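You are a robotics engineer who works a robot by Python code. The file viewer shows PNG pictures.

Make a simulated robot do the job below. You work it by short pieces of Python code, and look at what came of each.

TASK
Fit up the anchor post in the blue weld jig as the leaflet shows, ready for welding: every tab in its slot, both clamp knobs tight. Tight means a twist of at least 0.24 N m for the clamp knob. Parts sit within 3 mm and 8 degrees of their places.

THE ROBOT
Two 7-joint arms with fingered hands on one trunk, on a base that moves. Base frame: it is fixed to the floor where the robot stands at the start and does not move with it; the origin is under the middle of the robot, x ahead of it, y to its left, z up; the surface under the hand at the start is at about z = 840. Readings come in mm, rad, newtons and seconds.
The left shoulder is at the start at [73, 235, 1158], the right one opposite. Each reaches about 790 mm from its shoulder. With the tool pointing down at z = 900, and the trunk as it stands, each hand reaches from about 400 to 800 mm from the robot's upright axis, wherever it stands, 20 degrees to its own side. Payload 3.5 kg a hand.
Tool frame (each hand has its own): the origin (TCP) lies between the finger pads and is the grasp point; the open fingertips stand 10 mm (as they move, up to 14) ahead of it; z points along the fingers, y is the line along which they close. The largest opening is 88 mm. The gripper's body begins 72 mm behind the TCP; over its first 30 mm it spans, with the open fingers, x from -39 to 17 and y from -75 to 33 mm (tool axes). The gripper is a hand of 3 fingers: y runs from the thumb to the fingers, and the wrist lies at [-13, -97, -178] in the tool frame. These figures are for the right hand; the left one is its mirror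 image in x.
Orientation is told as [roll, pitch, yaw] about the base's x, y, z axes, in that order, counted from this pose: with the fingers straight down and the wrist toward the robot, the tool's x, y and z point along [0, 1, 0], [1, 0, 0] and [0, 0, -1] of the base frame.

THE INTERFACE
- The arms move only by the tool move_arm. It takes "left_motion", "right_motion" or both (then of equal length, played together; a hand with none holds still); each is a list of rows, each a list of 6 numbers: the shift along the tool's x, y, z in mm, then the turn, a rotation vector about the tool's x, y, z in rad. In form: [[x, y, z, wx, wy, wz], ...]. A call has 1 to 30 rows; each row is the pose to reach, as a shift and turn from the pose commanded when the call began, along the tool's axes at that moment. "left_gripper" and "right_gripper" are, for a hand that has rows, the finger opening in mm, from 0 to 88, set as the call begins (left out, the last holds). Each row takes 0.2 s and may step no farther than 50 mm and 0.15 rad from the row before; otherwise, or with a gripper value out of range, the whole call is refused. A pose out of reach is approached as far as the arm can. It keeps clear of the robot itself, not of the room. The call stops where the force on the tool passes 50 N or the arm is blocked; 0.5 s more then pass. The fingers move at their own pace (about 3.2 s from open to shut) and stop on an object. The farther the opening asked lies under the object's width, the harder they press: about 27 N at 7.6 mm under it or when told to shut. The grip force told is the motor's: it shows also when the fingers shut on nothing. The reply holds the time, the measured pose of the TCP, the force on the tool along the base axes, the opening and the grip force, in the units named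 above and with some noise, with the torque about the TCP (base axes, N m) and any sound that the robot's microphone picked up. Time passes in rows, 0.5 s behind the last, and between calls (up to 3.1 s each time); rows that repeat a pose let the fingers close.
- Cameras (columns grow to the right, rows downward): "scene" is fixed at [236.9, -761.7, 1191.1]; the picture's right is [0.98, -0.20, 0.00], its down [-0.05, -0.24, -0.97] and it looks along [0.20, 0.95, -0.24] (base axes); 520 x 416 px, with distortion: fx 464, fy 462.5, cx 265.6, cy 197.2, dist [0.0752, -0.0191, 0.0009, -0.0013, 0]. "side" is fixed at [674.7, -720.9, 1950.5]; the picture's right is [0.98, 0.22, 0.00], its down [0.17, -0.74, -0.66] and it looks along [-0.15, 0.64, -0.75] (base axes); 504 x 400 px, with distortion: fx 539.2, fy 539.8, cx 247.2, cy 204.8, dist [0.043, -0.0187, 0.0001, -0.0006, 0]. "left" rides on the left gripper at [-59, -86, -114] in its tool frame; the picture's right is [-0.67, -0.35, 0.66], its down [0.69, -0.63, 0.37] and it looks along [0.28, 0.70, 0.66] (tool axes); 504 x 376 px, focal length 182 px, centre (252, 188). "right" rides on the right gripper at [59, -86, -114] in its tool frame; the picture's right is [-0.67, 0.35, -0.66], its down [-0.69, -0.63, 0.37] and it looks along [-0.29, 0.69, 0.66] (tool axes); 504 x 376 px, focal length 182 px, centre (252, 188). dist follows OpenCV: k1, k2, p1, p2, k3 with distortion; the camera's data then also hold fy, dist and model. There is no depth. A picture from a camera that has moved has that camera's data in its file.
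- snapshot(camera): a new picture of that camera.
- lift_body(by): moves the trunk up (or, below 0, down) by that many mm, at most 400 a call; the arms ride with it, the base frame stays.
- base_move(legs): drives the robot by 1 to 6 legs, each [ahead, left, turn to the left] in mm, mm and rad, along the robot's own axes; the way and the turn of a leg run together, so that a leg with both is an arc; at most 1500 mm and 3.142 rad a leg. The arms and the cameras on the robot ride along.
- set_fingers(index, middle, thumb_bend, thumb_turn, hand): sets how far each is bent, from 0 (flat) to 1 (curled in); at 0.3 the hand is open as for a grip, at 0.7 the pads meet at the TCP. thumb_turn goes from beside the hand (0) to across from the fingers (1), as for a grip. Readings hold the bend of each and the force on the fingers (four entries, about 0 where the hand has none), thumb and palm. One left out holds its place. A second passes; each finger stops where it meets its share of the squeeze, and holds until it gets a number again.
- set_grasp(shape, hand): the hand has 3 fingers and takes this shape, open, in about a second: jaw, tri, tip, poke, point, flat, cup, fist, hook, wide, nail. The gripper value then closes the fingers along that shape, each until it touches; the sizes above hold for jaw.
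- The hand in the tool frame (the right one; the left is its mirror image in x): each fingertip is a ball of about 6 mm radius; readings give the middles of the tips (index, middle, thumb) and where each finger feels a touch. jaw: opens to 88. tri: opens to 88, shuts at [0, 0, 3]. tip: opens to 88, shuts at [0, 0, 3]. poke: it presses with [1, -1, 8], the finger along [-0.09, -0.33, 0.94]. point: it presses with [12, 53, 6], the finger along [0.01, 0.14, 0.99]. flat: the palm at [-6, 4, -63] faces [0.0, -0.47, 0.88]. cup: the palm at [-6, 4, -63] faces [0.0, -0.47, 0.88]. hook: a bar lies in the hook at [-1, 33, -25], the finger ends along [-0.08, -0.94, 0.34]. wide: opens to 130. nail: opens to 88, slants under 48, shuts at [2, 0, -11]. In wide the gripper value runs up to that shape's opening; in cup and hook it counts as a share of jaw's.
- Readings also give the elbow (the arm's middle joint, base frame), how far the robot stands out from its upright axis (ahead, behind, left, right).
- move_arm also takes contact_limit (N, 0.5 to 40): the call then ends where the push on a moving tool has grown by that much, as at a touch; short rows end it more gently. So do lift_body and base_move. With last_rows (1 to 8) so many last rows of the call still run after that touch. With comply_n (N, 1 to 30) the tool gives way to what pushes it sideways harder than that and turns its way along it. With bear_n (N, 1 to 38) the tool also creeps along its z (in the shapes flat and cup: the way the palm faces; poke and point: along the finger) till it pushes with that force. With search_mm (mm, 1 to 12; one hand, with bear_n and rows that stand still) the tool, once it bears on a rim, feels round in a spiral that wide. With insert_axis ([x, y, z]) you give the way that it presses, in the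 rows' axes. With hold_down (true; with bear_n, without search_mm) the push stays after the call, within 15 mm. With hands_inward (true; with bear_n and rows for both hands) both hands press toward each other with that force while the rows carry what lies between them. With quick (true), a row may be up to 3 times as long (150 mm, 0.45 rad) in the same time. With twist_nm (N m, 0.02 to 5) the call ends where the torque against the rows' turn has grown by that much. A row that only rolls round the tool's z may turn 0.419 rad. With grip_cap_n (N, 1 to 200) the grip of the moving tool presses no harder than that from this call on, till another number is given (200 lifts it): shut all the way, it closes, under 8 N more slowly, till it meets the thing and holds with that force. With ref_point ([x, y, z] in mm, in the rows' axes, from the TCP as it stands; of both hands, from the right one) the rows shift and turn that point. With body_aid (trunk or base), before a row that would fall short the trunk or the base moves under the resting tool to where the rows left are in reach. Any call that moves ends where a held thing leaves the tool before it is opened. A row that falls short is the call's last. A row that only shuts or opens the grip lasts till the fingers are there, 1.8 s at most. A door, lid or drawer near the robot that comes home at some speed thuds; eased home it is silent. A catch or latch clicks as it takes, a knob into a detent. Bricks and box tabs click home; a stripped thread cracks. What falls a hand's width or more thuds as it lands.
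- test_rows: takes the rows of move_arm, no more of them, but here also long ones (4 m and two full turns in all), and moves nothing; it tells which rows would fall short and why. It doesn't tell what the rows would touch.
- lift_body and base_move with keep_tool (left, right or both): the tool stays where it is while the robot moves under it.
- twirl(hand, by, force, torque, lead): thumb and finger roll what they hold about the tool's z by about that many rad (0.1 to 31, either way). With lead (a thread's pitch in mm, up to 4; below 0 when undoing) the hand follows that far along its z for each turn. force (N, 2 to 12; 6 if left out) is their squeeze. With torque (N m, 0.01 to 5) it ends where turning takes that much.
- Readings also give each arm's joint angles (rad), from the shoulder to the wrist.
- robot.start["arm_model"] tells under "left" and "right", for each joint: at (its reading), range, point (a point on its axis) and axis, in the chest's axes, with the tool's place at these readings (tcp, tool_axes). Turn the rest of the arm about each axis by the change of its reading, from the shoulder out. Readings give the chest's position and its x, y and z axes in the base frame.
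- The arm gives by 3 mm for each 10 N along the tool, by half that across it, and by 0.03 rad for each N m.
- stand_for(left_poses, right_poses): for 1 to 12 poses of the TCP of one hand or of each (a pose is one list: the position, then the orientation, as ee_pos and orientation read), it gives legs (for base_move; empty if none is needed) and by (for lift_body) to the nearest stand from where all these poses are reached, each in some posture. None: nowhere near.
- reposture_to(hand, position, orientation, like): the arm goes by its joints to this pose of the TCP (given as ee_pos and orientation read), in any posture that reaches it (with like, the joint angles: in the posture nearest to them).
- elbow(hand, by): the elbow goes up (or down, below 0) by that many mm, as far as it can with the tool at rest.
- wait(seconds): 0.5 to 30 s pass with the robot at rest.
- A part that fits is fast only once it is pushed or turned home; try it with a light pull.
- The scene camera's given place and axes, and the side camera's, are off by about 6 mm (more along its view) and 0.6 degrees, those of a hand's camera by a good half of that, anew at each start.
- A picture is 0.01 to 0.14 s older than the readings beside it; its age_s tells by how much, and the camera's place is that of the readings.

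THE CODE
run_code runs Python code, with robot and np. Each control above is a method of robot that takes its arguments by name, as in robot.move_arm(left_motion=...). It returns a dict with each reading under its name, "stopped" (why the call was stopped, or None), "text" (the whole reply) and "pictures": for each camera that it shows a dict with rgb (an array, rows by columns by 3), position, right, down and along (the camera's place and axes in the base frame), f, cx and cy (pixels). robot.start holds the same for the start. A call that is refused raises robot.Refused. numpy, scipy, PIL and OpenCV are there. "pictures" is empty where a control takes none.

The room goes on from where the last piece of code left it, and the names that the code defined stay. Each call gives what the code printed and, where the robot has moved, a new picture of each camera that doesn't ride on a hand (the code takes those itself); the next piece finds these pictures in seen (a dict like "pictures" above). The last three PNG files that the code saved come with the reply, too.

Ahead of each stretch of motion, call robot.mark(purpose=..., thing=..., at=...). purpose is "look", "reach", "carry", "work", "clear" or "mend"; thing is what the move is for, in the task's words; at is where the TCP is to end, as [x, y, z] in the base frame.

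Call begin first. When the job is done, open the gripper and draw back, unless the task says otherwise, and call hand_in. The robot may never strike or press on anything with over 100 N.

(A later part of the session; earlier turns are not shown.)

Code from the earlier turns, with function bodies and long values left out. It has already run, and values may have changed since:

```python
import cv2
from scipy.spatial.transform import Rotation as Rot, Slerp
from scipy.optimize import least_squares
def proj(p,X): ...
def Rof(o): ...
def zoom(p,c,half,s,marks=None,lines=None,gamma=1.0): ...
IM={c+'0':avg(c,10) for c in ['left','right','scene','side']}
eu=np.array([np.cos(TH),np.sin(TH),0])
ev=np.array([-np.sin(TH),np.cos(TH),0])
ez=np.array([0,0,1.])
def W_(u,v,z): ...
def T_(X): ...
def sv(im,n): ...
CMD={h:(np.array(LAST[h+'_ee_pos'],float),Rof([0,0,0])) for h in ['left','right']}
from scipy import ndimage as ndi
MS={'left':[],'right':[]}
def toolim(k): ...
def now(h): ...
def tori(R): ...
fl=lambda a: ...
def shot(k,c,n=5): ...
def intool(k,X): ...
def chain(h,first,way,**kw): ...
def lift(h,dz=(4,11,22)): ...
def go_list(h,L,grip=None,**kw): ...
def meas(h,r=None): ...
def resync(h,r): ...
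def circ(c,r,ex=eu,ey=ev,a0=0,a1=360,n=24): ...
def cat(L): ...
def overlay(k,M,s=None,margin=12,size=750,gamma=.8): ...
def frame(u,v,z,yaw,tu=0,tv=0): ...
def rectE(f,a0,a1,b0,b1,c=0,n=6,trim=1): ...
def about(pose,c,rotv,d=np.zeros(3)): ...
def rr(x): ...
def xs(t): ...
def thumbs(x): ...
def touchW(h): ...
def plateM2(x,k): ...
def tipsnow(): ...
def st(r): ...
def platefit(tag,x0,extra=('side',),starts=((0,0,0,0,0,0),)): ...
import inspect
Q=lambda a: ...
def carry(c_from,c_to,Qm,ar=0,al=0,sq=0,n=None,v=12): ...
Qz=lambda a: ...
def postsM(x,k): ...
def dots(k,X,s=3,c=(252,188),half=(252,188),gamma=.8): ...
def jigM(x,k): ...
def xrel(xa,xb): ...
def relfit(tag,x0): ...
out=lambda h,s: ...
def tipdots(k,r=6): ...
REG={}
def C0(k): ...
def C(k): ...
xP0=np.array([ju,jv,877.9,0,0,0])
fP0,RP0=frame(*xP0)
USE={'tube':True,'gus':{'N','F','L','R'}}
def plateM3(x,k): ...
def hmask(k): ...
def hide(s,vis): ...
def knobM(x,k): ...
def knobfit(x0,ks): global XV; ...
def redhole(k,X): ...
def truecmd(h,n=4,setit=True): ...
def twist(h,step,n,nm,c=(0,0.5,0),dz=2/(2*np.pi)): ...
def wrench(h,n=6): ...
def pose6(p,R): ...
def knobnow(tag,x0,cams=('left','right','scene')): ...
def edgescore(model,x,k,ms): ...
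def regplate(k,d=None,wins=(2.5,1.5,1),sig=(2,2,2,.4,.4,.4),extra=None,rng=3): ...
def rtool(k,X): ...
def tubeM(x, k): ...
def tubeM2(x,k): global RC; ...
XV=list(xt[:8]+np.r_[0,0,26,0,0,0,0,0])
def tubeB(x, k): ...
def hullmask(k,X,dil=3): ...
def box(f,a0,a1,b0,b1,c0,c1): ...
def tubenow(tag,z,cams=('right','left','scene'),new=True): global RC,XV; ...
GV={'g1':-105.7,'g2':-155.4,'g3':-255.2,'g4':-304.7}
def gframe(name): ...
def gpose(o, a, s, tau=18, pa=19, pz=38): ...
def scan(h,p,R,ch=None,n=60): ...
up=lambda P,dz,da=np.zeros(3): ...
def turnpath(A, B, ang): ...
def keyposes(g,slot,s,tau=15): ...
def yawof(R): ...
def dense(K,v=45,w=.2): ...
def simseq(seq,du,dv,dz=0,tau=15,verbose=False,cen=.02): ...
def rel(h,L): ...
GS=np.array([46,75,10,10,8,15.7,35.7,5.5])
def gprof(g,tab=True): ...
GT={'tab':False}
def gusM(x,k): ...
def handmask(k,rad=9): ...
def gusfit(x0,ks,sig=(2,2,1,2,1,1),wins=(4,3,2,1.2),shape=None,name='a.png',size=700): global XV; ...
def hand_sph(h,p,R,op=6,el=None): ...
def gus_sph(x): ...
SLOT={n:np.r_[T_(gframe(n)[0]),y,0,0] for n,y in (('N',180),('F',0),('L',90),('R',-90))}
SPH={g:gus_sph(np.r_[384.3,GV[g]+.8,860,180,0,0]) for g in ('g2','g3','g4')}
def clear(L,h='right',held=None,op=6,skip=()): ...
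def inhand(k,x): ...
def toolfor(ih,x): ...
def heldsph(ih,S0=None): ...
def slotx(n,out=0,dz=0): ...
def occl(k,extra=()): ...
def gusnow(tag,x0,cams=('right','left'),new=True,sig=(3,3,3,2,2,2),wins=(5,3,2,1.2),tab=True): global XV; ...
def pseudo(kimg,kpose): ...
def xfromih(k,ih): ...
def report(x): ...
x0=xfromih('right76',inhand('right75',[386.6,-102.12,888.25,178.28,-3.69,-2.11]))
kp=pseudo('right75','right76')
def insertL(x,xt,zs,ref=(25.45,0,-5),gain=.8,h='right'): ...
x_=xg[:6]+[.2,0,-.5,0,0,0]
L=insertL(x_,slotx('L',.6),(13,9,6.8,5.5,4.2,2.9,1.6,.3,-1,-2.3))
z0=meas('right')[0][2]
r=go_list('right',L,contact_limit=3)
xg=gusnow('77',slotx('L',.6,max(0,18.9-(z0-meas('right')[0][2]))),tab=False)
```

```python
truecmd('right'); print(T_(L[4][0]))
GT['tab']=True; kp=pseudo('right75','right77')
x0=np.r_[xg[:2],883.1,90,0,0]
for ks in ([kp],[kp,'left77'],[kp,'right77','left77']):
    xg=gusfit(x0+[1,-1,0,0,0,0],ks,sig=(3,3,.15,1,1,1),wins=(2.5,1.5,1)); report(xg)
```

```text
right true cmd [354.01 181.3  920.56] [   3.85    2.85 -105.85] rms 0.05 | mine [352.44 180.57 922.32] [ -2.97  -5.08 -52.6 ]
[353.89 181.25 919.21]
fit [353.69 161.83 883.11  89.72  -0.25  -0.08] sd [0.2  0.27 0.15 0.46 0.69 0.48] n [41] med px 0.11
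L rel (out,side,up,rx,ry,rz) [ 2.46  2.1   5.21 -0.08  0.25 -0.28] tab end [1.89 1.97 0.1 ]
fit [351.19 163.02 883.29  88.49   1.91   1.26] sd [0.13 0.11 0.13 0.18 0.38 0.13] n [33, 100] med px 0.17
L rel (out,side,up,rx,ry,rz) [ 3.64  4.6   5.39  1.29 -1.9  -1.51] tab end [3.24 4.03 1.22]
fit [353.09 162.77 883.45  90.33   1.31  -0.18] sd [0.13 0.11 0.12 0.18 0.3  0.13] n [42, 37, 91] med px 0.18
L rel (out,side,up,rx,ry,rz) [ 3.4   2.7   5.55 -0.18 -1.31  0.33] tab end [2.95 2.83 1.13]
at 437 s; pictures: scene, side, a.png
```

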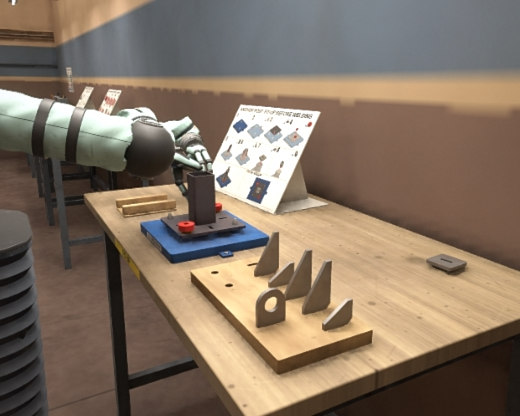

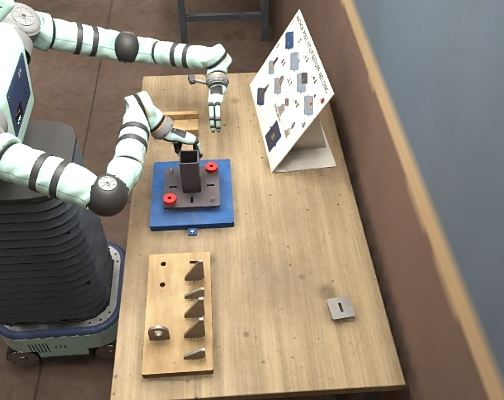

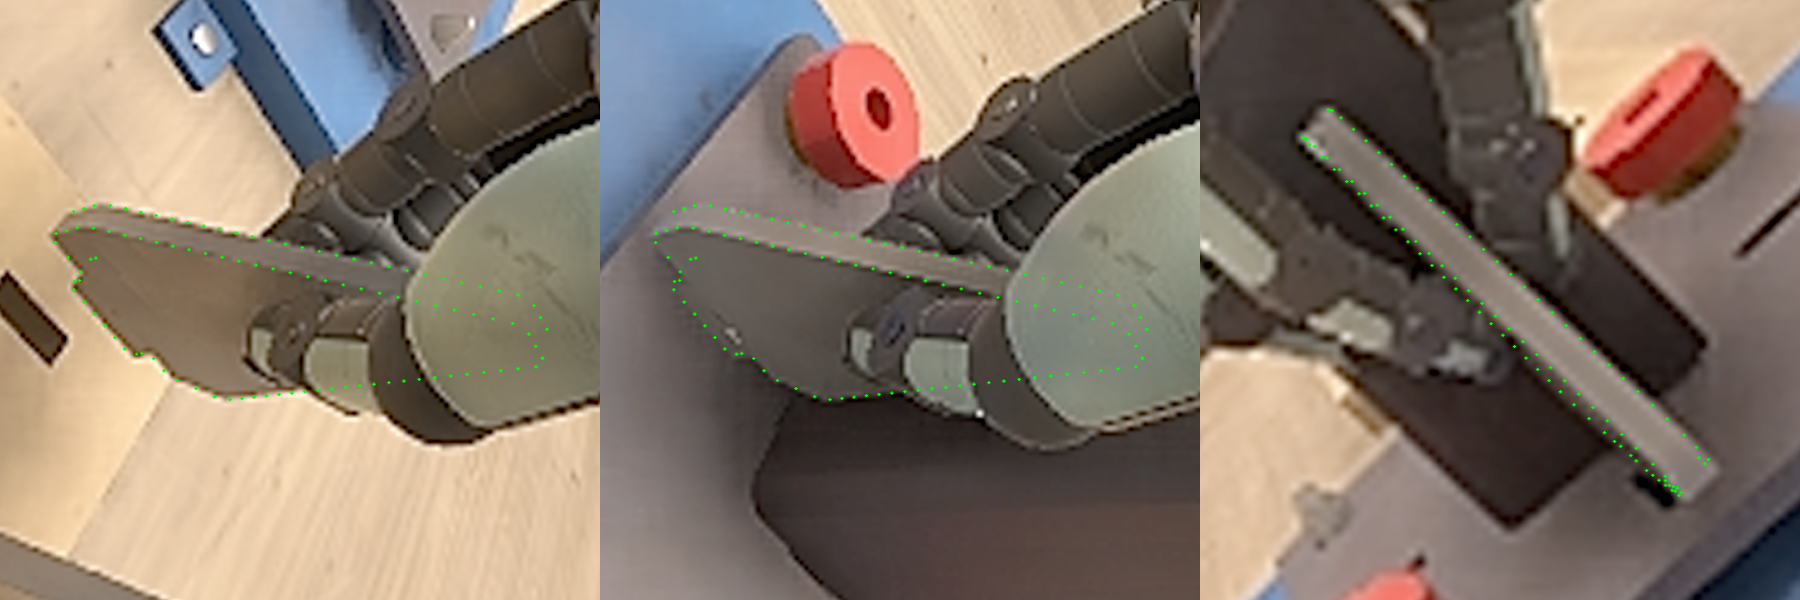

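```python
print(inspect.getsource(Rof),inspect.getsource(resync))
R0=np.array([[0,1,0],[1,0,0],[0,0,-1.]])
for h in MS:
    ref=MS[h][0][1]; bad=[i for i,m in enumerate(MS[h]) if Rot.from_matrix(ref.T@m[1]).magnitude()>.05]; print(h,len(MS[h]),bad); MS[h][:]=[m for i,m in enumerate(MS[h]) if i not in bad]
import types,dis
used={}
def gl(co):
    s={i.argval for i in dis.get_instructions(co) if i.opname=='LOAD_GLOBAL'}
    for c_ in co.co_consts:
        if isinstance(c_,types.CodeType): s|=gl(c_)
    return s
for n,f_ in list(globals().items()):
    if isinstance(f_,types.FunctionType) and f_.__globals__ is globals():
        for g_ in gl(f_.__code__):
            if g_ in globals() and not callable(globals()[g_]) and not isinstance(globals()[g_],types.ModuleType): used.setdefault(g_,[]).append(n)
print({k:v[:3] for k,v in used.items()})
print(tori(CMD['right'][1]),T_(now('right')[0]),tori(now('right')[1]))
sv(np.hstack([overlay(k,plateM3(xP0,k),size=900,gamma=.7) for k in ('right77','left77')]),'a.png')
```

```text
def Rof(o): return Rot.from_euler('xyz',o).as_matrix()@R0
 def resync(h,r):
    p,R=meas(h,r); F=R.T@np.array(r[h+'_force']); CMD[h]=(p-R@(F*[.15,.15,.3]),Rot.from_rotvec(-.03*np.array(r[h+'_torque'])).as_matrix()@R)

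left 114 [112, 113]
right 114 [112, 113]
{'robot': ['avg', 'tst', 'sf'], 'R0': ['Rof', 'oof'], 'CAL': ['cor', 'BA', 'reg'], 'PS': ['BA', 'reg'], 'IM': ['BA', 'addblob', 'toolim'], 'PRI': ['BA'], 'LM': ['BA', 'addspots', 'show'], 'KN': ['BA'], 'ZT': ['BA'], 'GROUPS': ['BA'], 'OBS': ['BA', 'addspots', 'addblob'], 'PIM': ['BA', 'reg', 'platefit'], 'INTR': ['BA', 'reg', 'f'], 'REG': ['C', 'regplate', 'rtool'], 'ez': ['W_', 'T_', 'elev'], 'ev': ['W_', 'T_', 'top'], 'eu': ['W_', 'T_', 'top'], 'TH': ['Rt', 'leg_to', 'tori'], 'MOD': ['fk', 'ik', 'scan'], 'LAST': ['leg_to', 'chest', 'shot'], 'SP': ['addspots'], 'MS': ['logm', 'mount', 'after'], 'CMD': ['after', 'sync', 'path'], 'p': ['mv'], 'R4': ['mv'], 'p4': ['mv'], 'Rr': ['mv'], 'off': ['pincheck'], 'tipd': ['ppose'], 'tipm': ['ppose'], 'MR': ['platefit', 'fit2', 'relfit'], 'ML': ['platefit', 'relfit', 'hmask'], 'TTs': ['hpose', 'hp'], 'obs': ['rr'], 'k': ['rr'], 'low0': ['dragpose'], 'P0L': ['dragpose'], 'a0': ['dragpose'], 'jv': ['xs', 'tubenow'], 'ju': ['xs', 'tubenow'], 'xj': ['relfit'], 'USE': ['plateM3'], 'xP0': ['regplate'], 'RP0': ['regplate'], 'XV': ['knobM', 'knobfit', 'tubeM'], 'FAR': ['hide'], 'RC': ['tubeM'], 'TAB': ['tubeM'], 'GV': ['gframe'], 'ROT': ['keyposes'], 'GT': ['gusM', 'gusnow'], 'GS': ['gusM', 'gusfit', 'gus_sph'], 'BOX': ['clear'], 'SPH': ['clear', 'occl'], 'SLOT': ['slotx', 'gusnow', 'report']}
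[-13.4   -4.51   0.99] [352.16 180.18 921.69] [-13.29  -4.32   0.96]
at 437 s; pictures: a.png
```

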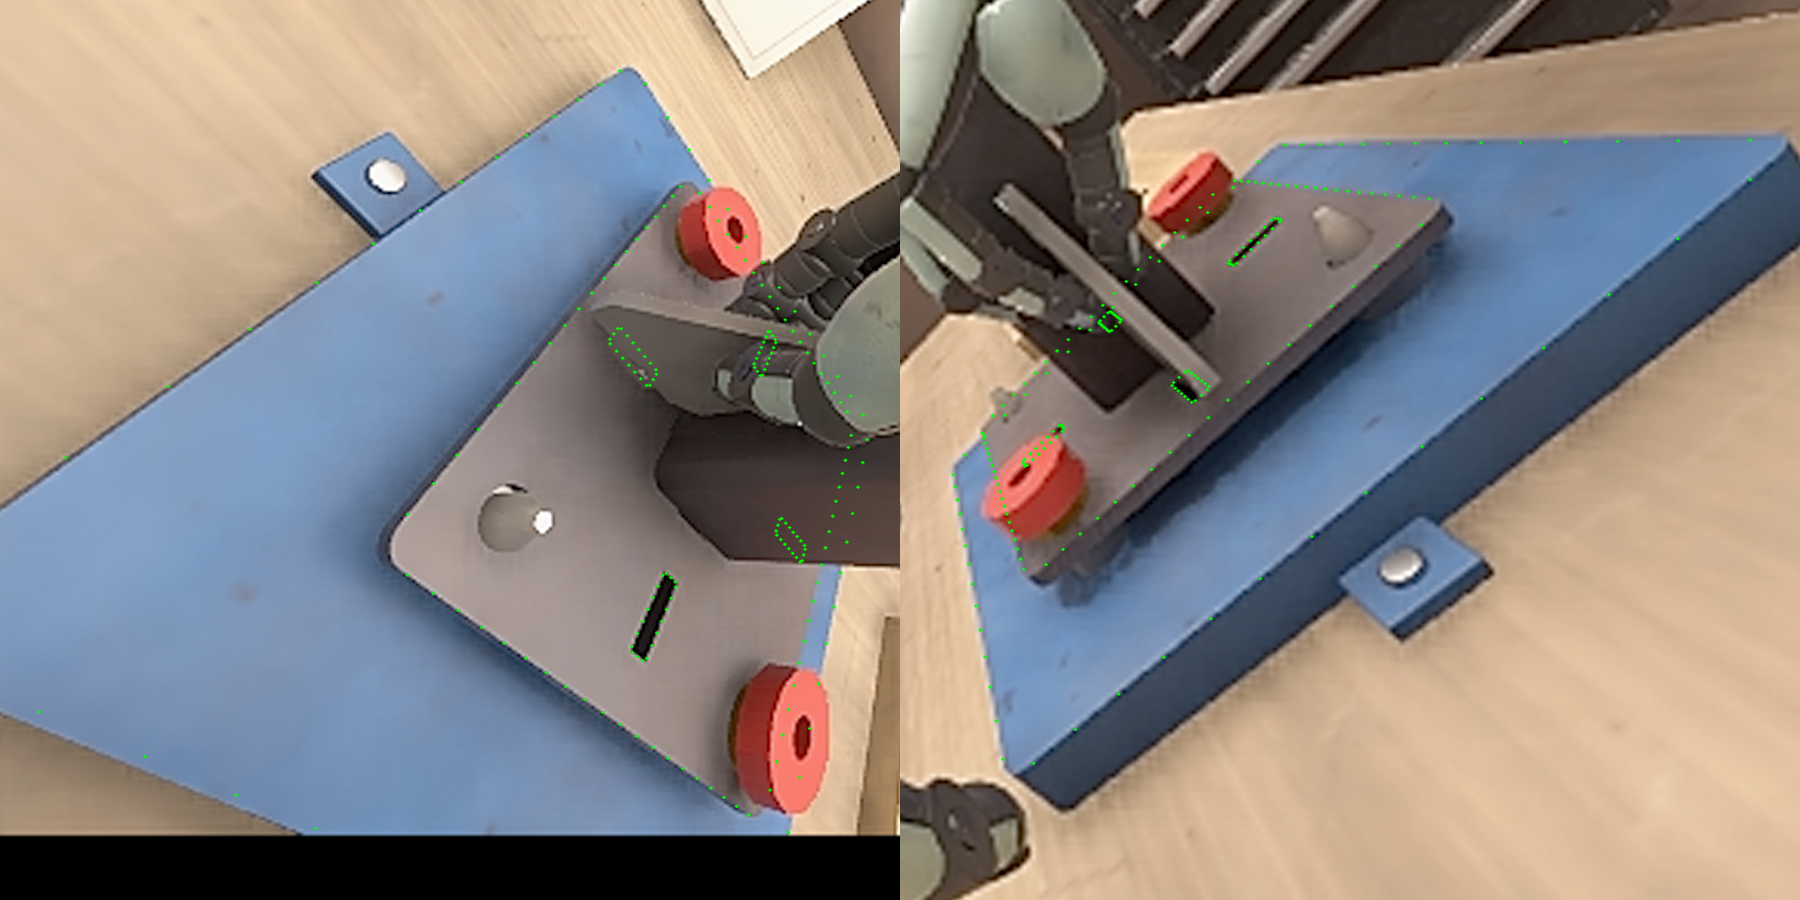

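```python
GEO=np.array([-.85,-.75,110,120,-18.3,75,10.3,3.3,0.])
def plateM3(x,k,G=None):
    du,dv,hu,hv,dz,h,sl,sw,jy=GEO if G is None else G
    f,R=frame(*x[:6]); c_,s_=np.cos(np.radians(jy)),np.sin(np.radians(jy)); fj=lambda a,b,c:f(du+c_*a-s_*b,dv+s_*a+c_*b,c)
    L=rectE(f,-h,h,-h,h,0,20,8)+rectE(fj,-hu,hu,-hv,hv,dz,20,10)
    for s,a,b in((-1,'N','R'),(1,'F','L')):
        if a in USE['gus']: L+=rectE(f,s*51-sl,s*51+sl,-sw,sw,0,(7,3))
        if b in USE['gus']: L+=rectE(f,-sw,sw,s*51-sl,s*51+sl,0,(3,7))
        if USE['tube']: L+=rectE(f,s*23.5-sw+1.5,s*23.5+sw-1.5,-sl+2,sl-2,0,(2,6))+rectE(f,-sl+2,sl-2,s*23.5-sw+1.5,s*23.5+sw-1.5,0,(6,2))
    return cat(L)
def edgedata(k,X,D,w,m=None):
    p=C(k);uv=proj(p,X);t=proj(p,X+.3*D)-uv;t/=np.linalg.norm(t,axis=1)[:,None]+1e-9;n=np.stack([-t[:,1],t[:,0]],1)
    s=np.arange(-w-1,w+1.01,.1);g=(uv[:,None,:]+n[:,None,:]*s[None,:,None]).astype(np.float32); img=p['rgb'].astype(np.float32)**.6
    v=np.mean([cv2.remap(img,(g[...,0]+e*t[:,None,0]).astype(np.float32),(g[...,1]+e*t[:,None,1]).astype(np.float32),cv2.INTER_CUBIC) for e in(-.7,0,.7)],0)
    gr=np.linalg.norm(ndi.gaussian_filter1d(v,4,axis=1,order=1),axis=2)[:,10:-10]*10;s=s[10:-10]; j=gr.argmax(1);Hh,Ww=img.shape[:2]
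    ok=(j>0)&(j<len(s)-1)&(gr.max(1)>1.0)&(uv[:,0]>3)&(uv[:,0]<Ww-4)&(uv[:,1]>3)&(uv[:,1]<Hh-4)&((X-p['position'])@p['along']>10)
    if m is not None: ok&=~m[np.clip(uv[:,1].round().astype(int),0,Hh-1),np.clip(uv[:,0].round().astype(int),0,Ww-1)]
    return ok,(uv+n*s[j][:,None])[ok],n[ok]
def refgeo(ks):
    dat={k:edgedata(k,*plateM3(xP0,k),1.8,hmask(k)[k]) for k in ks}; cs={k:C(k) for k in ks}; sg=np.array([.1,.1,1,1,.5,.5,.3,.3,.3])
    def res(z):
        G=GEO+z[:9]*sg; o=[]
        for i,k in enumerate(ks):
            ok,e,n=dat[k]; o.append(((proj(cs[k],plateM3(xP0+z[9+6*i:15+6*i],k,G)[0][ok])-e)*n).sum(1)/.25)
        d=np.concatenate(o); return np.r_[np.sign(d)*np.sqrt(np.log1p(d*d)),z[:9],z[9:]/2]
    so=least_squares(res,np.zeros(9+6*len(ks)),max_nfev=15); print(GEO+so.x[:9]*sg,np.median(np.abs(so.fun))*.25)
    for i,k in enumerate(ks): print(k,so.x[9+6*i:15+6*i])
    return GEO+so.x[:9]*sg
USE['tube']=True
G_=refgeo(['right44','right45','left48','left51','left56','right59','right63'])
USE['tube']=False
```

```text
[ -0.81  -0.85 110.01 120.1  -18.15  75.04  10.27   3.28   0.11] 0.11470806399790803
right44 [ 0.57  1.5  -0.6  -0.16  0.12 -0.12]
right45 [ 0.2   0.93 -0.79 -0.21  0.14 -0.4 ]
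left48 [ 0.87  0.26 -0.83 -0.05  0.08 -0.43]
left51 [ 0.9   0.29 -0.8   0.01  0.07 -0.31]
left56 [ 0.06  0.83  0.17  0.02  0.   -0.08]
right59 [ 0.03 -0.02 -0.14  0.03  0.2  -0.24]
right63 [ 0.04 -0.03 -0.23  0.04  0.28 -0.25]
at 437 s; pictures: none, as the robot has not moved
```

```python
exec(inspect.getsource(refgeo).replace("[.1,.1,1,1","[1,1,1,1"))
USE['tube']=True
G_=refgeo(['right44','right45','left48','left51','left56','right59','right63'])
USE['tube']=False; GEO[:]=G_
USE['gus']={'N','F','R'}
for k in ('right77','left77'): regplate(k,extra=occl(k,[gus_sph(xg)]),sig=(2,2,2,.25,.25,.25))
kp=pseudo('right75','right77')
for ks in ([kp],[kp,'left77'],[kp,'right77','left77']):
    xg=gusfit([352.3,162,883.1,90,0,0],ks,sig=(3,3,.15,1,1,1),wins=(2.5,1.5,1)); report(xg)
```

```text
[ -0.8   -0.9  110.02 120.1  -18.15  75.04  10.27   3.28   0.11] 0.11575179021895576
right44 [ 0.58  1.55 -0.61 -0.16  0.13 -0.12]
right45 [ 0.2   0.97 -0.81 -0.21  0.15 -0.4 ]
left48 [ 0.88  0.27 -0.85 -0.05  0.09 -0.43]
left51 [ 0.91  0.3  -0.81  0.01  0.08 -0.3 ]
left56 [ 0.06  0.87  0.17  0.02  0.   -0.08]
right59 [ 0.02 -0.02 -0.14  0.03  0.22 -0.24]
right63 [ 0.04 -0.03 -0.22  0.04  0.3  -0.25]
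fit [355.9  134.24 877.18  -0.24  -0.03   0.12] sd [0.04 0.05 0.1  0.04 0.07 0.08] n [91] med px 0.1
fit [356.02 134.07 878.55  -0.23   0.23   0.05] sd [0.12 0.27 0.11 0.08 0.07 0.07] n [127] med px 0.1
fit [353.45 161.77 883.11  89.7   -0.43  -0.03] sd [0.2  0.27 0.15 0.45 0.68 0.48] n [41] med px 0.11
L rel (out,side,up,rx,ry,rz) [ 2.4   2.34  5.21 -0.03  0.43 -0.3 ] tab end [1.81 2.2  0.02]
fit [351.18 162.78 883.24  88.56   1.65   1.38] sd [0.13 0.11 0.13 0.17 0.36 0.13] n [34, 99] med px 0.15
L rel (out,side,up,rx,ry,rz) [ 3.41  4.61  5.34  1.4  -1.63 -1.44] tab end [2.98 4.08 1.06]
fit [352.96 162.56 883.36  90.26   0.97   0.03] sd [0.13 0.1  0.12 0.17 0.3  0.12] n [42, 37, 91] med px 0.17
L rel (out,side,up,rx,ry,rz) [ 3.19  2.83  5.46  0.03 -0.97  0.26] tab end [2.72 2.95 0.89]
at 437 s; pictures: a.png
```

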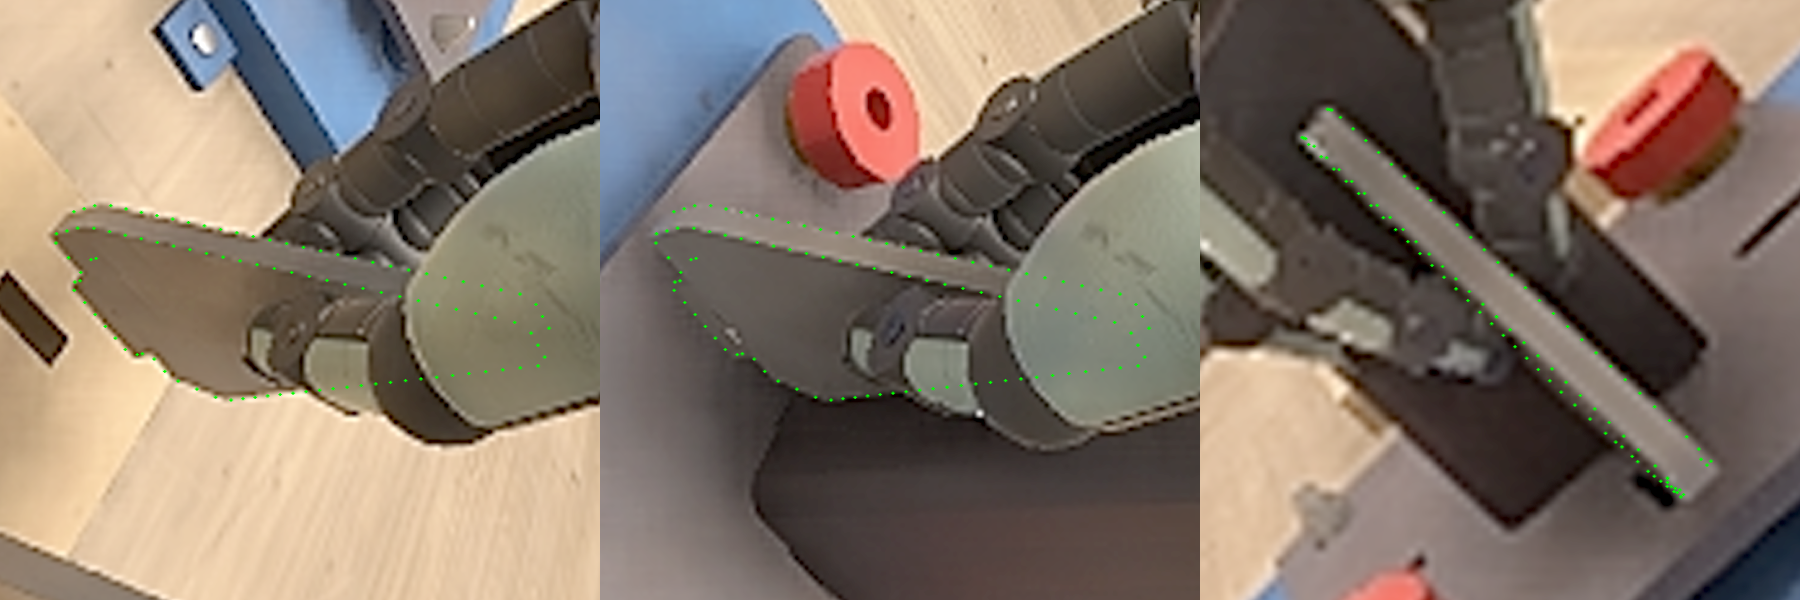

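```python
shot('side77','side',8); shot('scene77','scene',8)
for ks in ([kp,'left77'],[kp,'right77','left77']):
    xg=gusfit([351.8,162.8,885,90,0,0],ks,sig=(3,3,3,1,1,1),wins=(2.5,1.5,1),name='c.png'); report(xg)
X=W_(356,160,965)
sv(np.hstack([zoom(IM[k],proj(C(k),X),(40,45),7,gamma=.7)[0] for k in ('side77','scene77')]+[zoom(IM['left77'],proj(C('left77'),X),(70,90),3.5,gamma=.6)[0]]),'a.png')
sv(dots('right77',np.vstack([s[0] for s in rectE(fP0,-25,25,-25,25,110,10)]),gamma=.6),'b.png')
```

```text
fit [351.23 162.59 883.95  88.66   0.93   1.38] sd [0.13 0.12 0.25 0.18 0.41 0.13] n [35, 99] med px 0.16
L rel (out,side,up,rx,ry,rz) [ 3.22  4.56  6.05  1.39 -0.91 -1.34] tab end [2.74 4.08 1.45]
fit [352.36 162.38 884.31  89.84   0.32   0.57] sd [0.14 0.09 0.17 0.17 0.33 0.13] n [41, 40, 102] med px 0.18
L rel (out,side,up,rx,ry,rz) [ 3.01  3.43  6.41  0.57 -0.32 -0.16] tab end [2.48 3.4  1.55]
at 437 s; pictures: c.png, a.png, b.png
```

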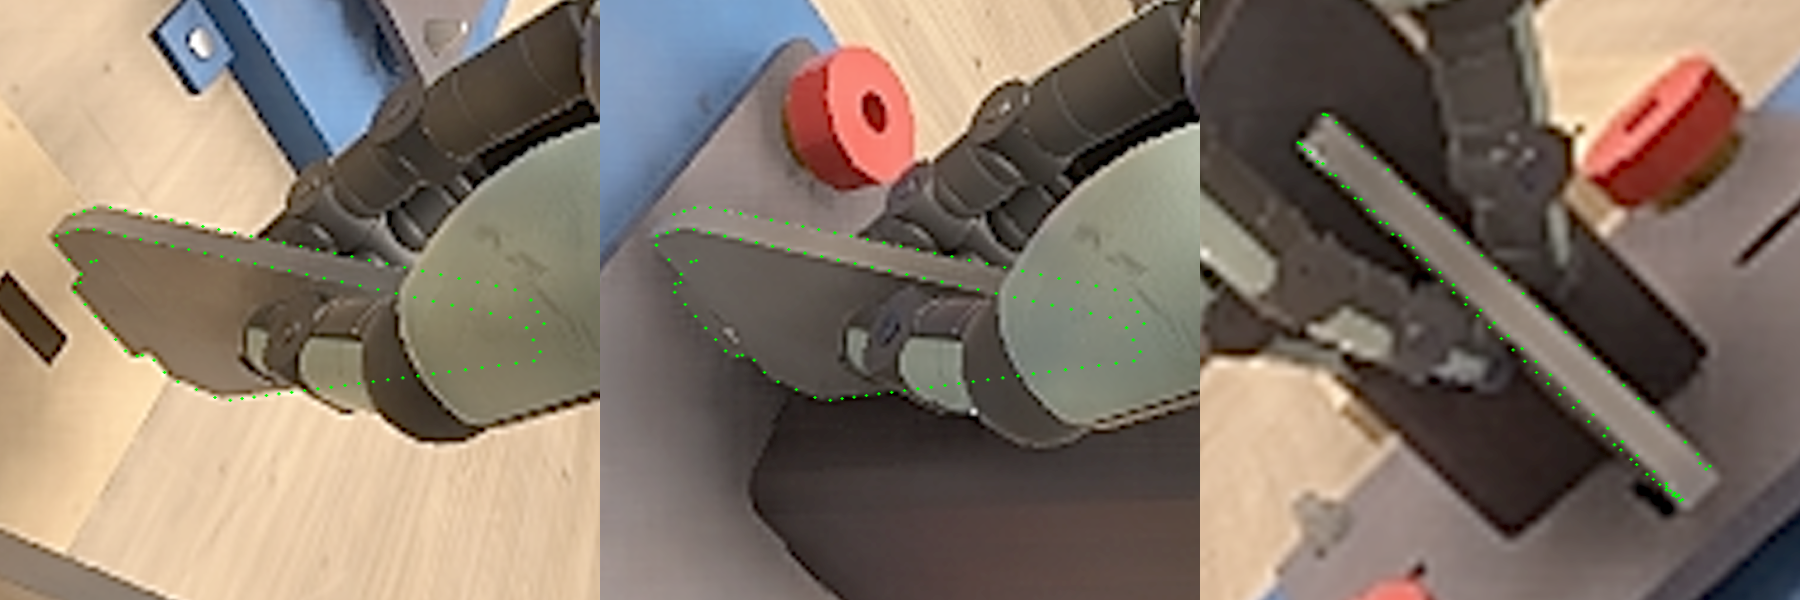

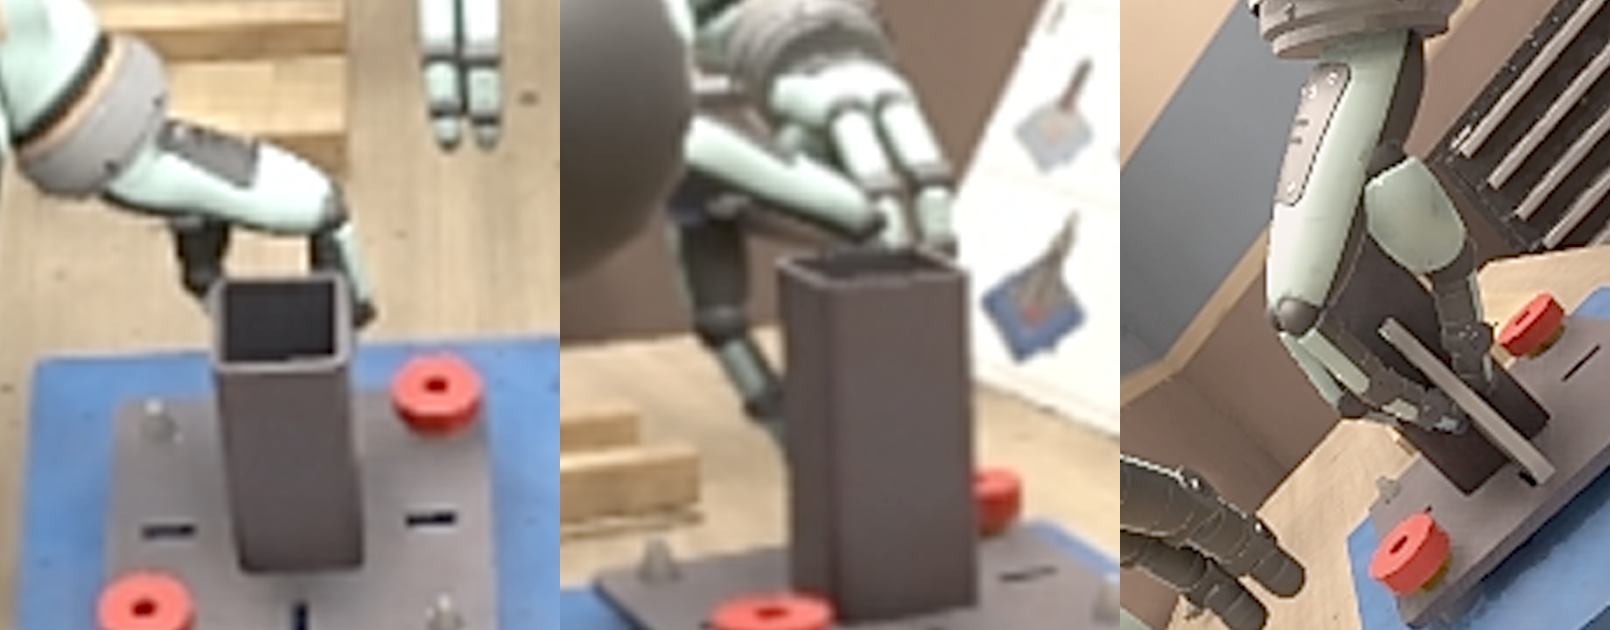

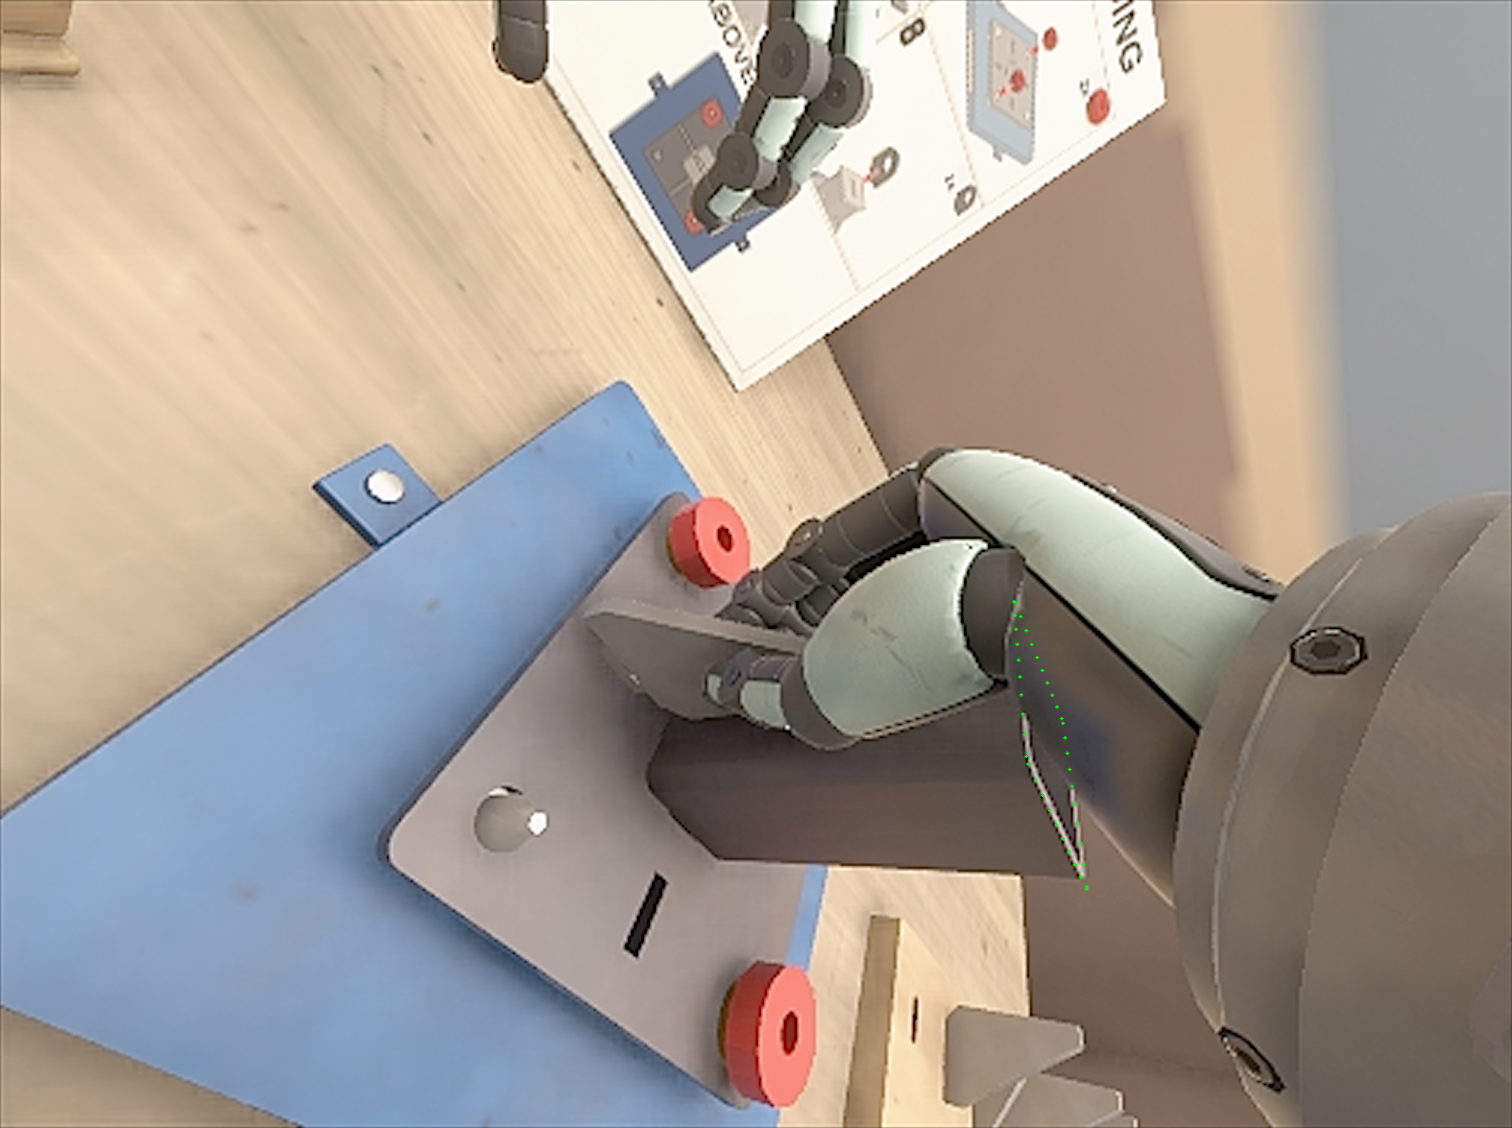

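```python
p,R=CMD['right']; d=3.4*eu-2.2*ev
robot.mark(purpose='carry',thing='gusset',at=fl(p+d-6*ez))
r=go_list('right',[(p+2*ez+.3*d,R),(p+1.5*ez+d,R)]); print(T_(r['right_ee_pos']))
def gusnow2(tag,x0,kin,cams=('right','left'),new=True,sig=(3,3,3,1,1,1),tab=True,wins=(3,2,1.2)):
    ks=[c_+tag for c_ in cams]; GT['tab']=tab
    for c_,k in zip(cams,ks):
        if new: shot(k,c_)
        regplate(k,extra=occl(k,[gus_sph(x0)]),**({'wins':(2,1.2,1),'sig':(.5,.5,.5,.1,.1,.1)} if c_[0]=='s' else {'sig':(2,2,2,.25,.25,.25)}))
    kk=ks
    if kin is not None:
        x0=xfromih('right'+tag,kin[1]); print('from the hold:',end=' '); report(x0); kk=[pseudo(kin[0],'right'+tag)]+ks
    x=gusfit(x0,kk,sig=sig,wins=wins,name=None); report(x)
    n=min(SLOT,key=lambda n:np.linalg.norm(SLOT[n][:2]-x[:2])); fS=frame(*SLOT[n])[0]
    sv(np.hstack([overlay(k,cat([gusM(x,k)]+rectE(fS,15.7,36.3,-3.3,3.3,0,(7,3))),size=min(750,1800//len(ks)),gamma=.65) for k in ks]),'a.png'); return x
ih=inhand('right77',xg)
xg=gusnow2('78',slotx('L',.6,8),('right75',ih))
```

```text
t 438.1 stopped: None
  > right_touch: [[7.5, 2.2, 3.2], [-6.8, 2.6, 1.1], [0.3, -3.4, 2.0]]
  > right joints allow a turn about the tool's z of: [0.524, -2.967]
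right uvz [356.76 178.35 921.24] cmd [357.41 179.1  922.06] rpy [-13.32  -4.38   0.87] F [ 0.23  0.77 -1.7 ] T [-0.02  0.03 -0.01]
   open 2.5 grip 9.5 ff [4.5, 4.2, 0.0, 0.0, 8.8, 0.1] tips [[6.6, 5.3, 3.2], [-6.9, 6.1, 2.9], [0.1, -7.8, 2.1]] q [1.307, 0.698, -1.154, 1.923, 1.304, -2.112, 2.014] elb [ 179.  -75. 1084.]
[356.79 176.5  922.  ]
fit [356.69 135.23 876.67  -0.27  -0.05   0.06] sd [0.05 0.05 0.11 0.05 0.07 0.08] n [89] med px 0.1
fit [355.98 134.   878.52  -0.22   0.22   0.06] sd [0.12 0.27 0.11 0.08 0.07 0.07] n [128] med px 0.1
from the hold: L rel (out,side,up,rx,ry,rz) [ 0.2  -0.4   6.49  0.57 -0.31 -0.22] tab end [-0.32 -0.45  1.63]
fit [356.57 159.55 883.94  89.97   0.19   0.3 ] sd [0.1  0.1  0.17 0.15 0.33 0.1 ] n [43, 40, 104] med px 0.17
L rel (out,side,up,rx,ry,rz) [ 0.18 -0.78  6.04  0.3  -0.19 -0.03] tab end [-0.36 -0.77  1.13]
at 438 s; pictures: scene, side, a.png
```

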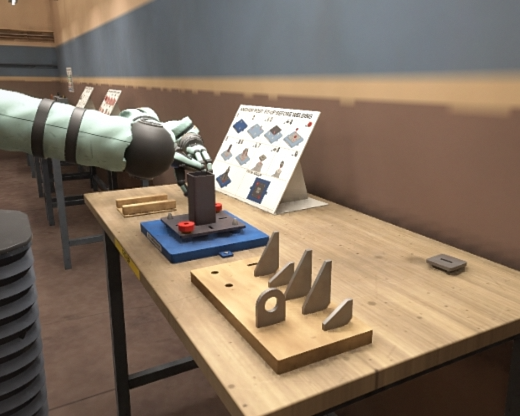

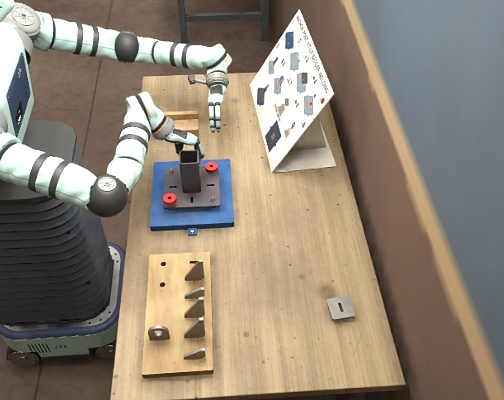

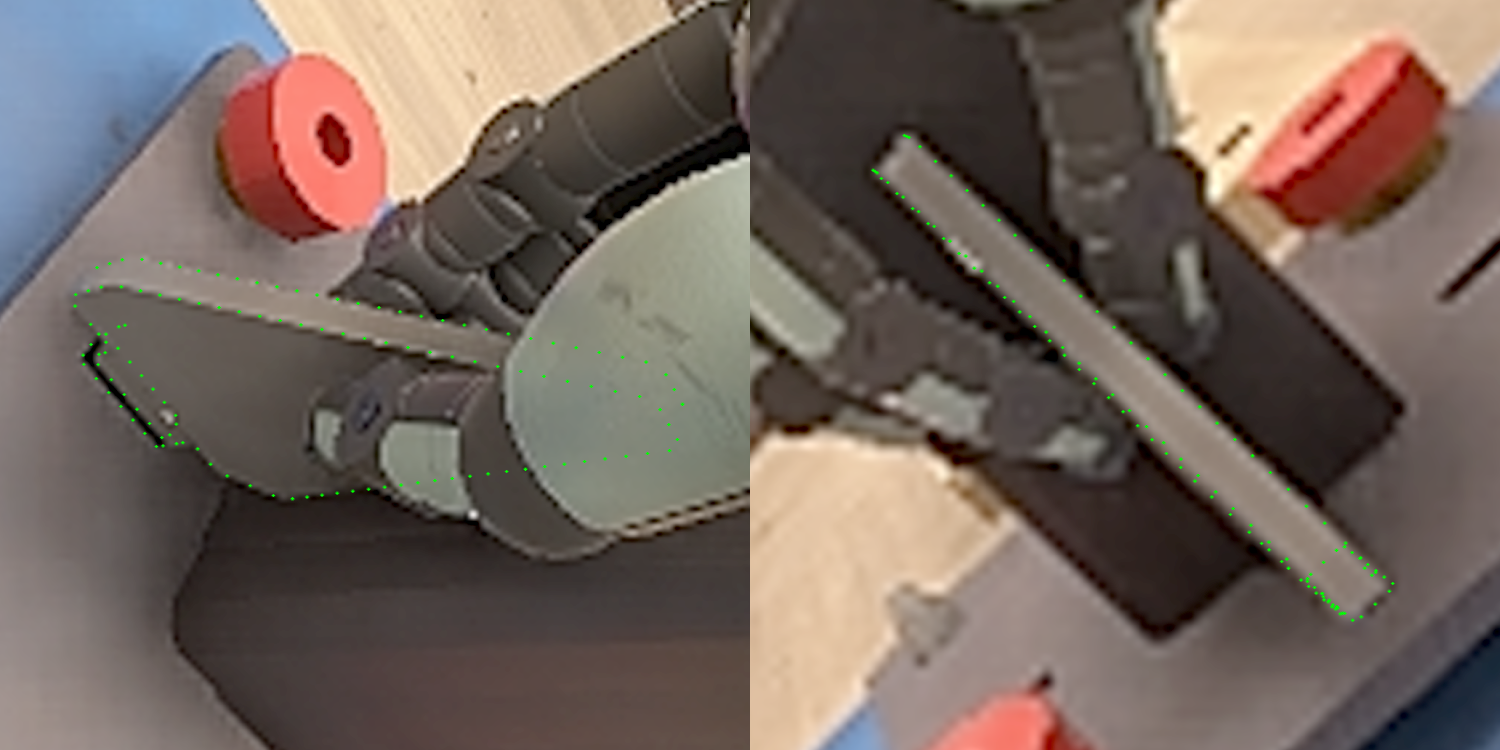

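```python
p,R=CMD['right']; d=-.45*eu+.3*ev
r=go_list('right',[(p+d-z*ez,R) for z in (1,2.2,3.4,4.6,5.8,7,8.2)],contact_limit=3); print(T_(r['right_ee_pos']))
xg=gusnow2('79',slotx('L',.6,1),('right75',ih),tab=False); truecmd('right')
```

```text
t 440.2 stopped: stopped in row 7 (right hand): the force on the tool changed by as much as was asked; the commanded pose now lies on the row's line, as far along as the tool got
  > right_touch: [[6.9, 2.0, 3.3], [-8.0, 3.4, 2.8], [0.1, -3.9, 2.7]]
  > right joints allow a turn about the tool's z of: [0.524, -2.967]
  > stopped in row 7 (right hand): the force on the tool changed by as much as was asked; the commanded pose now lies on the row's line, as far along as the tool got
right uvz [356.1  178.83 918.17] cmd [356.15 179.07 917.19] rpy [-13.42  -4.44   0.97] F [-0.01  0.32 -0.2 ] T [-0.02 -0.01  0.03]
   open 2.5 grip 10.2 ff [5.0, 3.7, 0.0, 0.0, 8.8, 0.0] tips [[6.6, 5.3, 3.2], [-7.8, 7.2, 3.3], [0.1, -7.8, 2.1]] q [1.299, 0.693, -1.159, 1.92, 1.286, -2.105, 2.012] elb [ 179.  -72. 1079.]
[356.21 179.39 916.1 ]
fit [356.81 135.07 879.05  -0.24  -0.13   0.02] sd [0.05 0.05 0.1  0.05 0.07 0.09] n [87] med px 0.1
fit [355.99 134.09 878.51  -0.23   0.24   0.06] sd [0.12 0.27 0.11 0.08 0.07 0.07] n [125] med px 0.1
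from the hold: L rel (out,side,up,rx,ry,rz) [ 0.78  0.29  1.11  0.55 -0.3  -0.16] tab end [ 0.26  0.27 -3.75]
fit [355.77 160.51 878.51  90.67   0.85   0.52] sd [0.14 0.11 0.21 0.17 0.37 0.13] n [32, 30, 87] med px 0.17
L rel (out,side,up,rx,ry,rz) [ 1.14  0.02  0.61  0.52 -0.86  0.67] tab end [ 0.66  0.36 -4.  ]
right true cmd [356.8  179.43 915.51] [-13.4   -4.52   0.98] rms 0.09 | mine [356.15 179.07 917.19] [-13.31  -4.4    0.9 ]
at 440 s; pictures: scene, side, a.png
```

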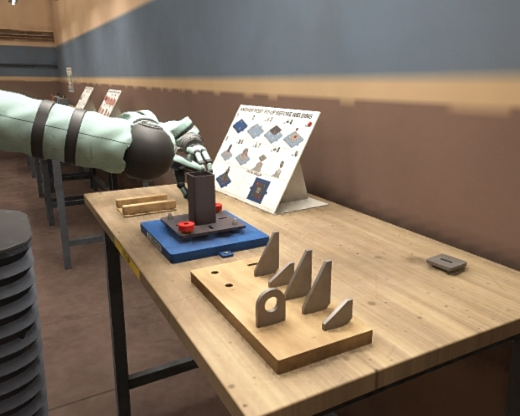

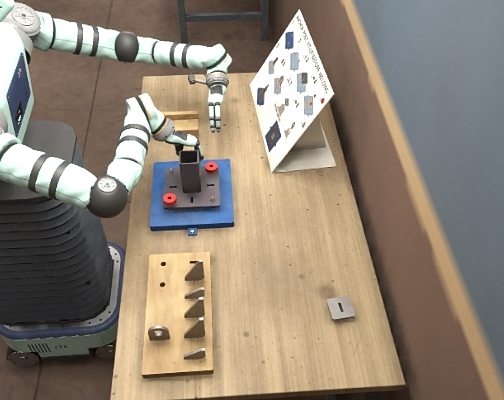

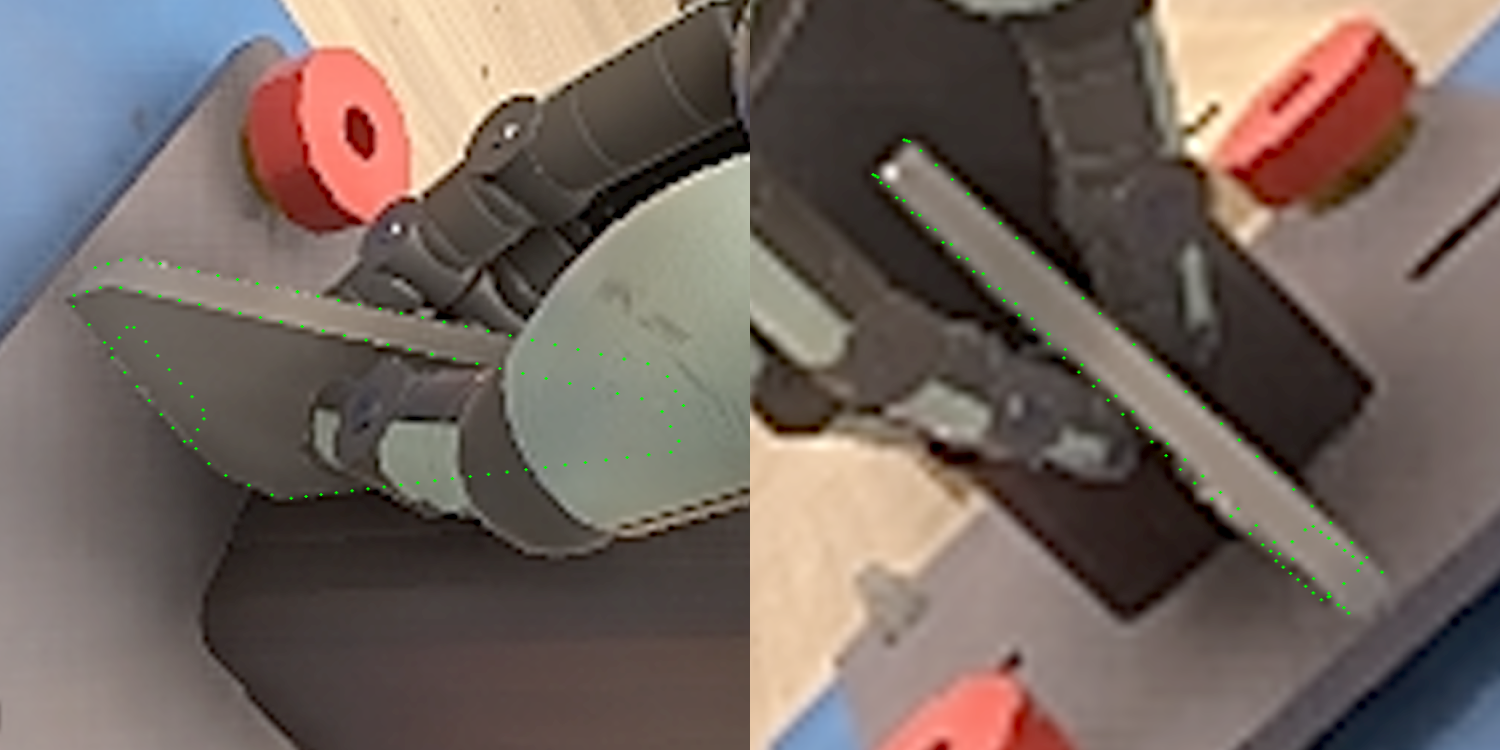

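```python
robot.mark(purpose='work',thing='gusset',at=fl(CMD['right'][0]-1.8*ez))
r=go_list('right',lift('right',(-1.8,)))
SPH['L']=gus_sph(slotx('L',.6))
p,R=CMD['right']
A=gpose(W_(384.3,GV['g2']+2.2,859.3),-eu,1,15); pre=up(A,52)
first=[(p+1.5*ez,R)]*2+[(p+4*ez+1*ev,R),(p+14*ez+4*ev,R)]
L=chain('right',first,[(p+70*ez+18*ev,R),(W_(340,170,1022),Qz(12)@R),(W_(350,-90,1015),Qz(-8)@A[1]),(pre[0]+35*ez+5*ev,A[1]),pre],blend=40)
res=clear(L[4:],op=26)
assert min(v[0] for v in res.values())>5
robot.mark(purpose='reach',thing='gusset',at=fl(A[0]))
r=go_list('right',L,grip=26); print(T_(r['right_ee_pos']))
GT['tab']=False
shot('left80','left'); REG['left80']=REG['left79']; report(gusfit(slotx('L',.6),['left80'],sig=(.3,.3,2,1,1,3),name='b.png',size=500))
shot('right80','right'); xg=gusfit([384.3,GV['g2']+1.5,859.6,180,0,0],['right80'],sig=(2,2,.3,1,.5,.3))
d=intool('right80',frame(*xg)[0](19,0,38)); print(d)
```

```text
t 440.7 stopped: None
  > right_touch: [[7.2, 1.2, 2.5], [-8.8, 3.3, 2.2], [0.6, -4.1, 2.5]]
  > right joints allow a turn about the tool's z of: [0.524, -2.967]
right uvz [355.76 179.26 917.23] cmd [356.8  179.43 913.71] rpy [-13.28  -4.49   0.9 ] F [0.01 0.73 3.4 ] T [-0.05  0.01 -0.01]
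   open 2.5 grip 9.9 ff [5.3, 3.8, 0.0, 0.1, 9.1, 0.0] tips [[6.6, 5.3, 3.2], [-7.8, 7.2, 3.3], [0.1, -7.8, 2.1]] q [1.297, 0.693, -1.161, 1.92, 1.281, -2.101, 2.012] elb [ 179.  -75. 1080.]
rows 18 margin 0.36 j2 1.35 q [ 0.79  1.23 -0.36  1.23  2.46 -1.79 -1.05] {('hand', 'tube'): (14, 0), ('hand', 'kFL'): (38, 0), ('hand', 'L'): (9, 0), ('hand', 'g2'): (15, 17)}
t 446.3 stopped: None
  > right joints allow a turn about the tool's z of: [2.967, -2.967]
right uvz [ 365.58 -153.61  951.39] cmd [ 364.52 -153.2   952.2 ] rpy [-14.79   0.17  90.02] F [-0.1   0.03 -0.5 ] T [0.03 0.   0.01]
   open 25.1 grip 0.0 ff [0.0, 0.0, 0.0, 0.0, 0.0, 0.1] tips [[8.3, 19.0, 3.2], [-7.7, 19.0, 3.4], [0.1, -20.1, 2.8]] q [0.77, 1.218, -0.309, 1.25, 2.449, -1.817, -1.014] elb [  45. -233. 1083.]
[ 365.94 -153.39  951.5 ]
fit [355.25 160.01 876.85  89.45  -0.29   1.03] sd [0.15 0.3  1.02 0.2  0.98 0.15] n [87] med px 0.1
L rel (out,side,up,rx,ry,rz) [ 0.64  0.54 -1.05  1.02  0.3  -0.55] tab end [ 0.07  0.39 -6.18]
fit [ 383.23 -154.18  859.43  179.88    0.09   -0.04] sd [0.24 0.19 0.29 0.23 0.21 0.28] n [69] med px 0.12
[15.11 -0.42 51.83]
at 446 s; pictures: scene, side, b.png, a.png
```

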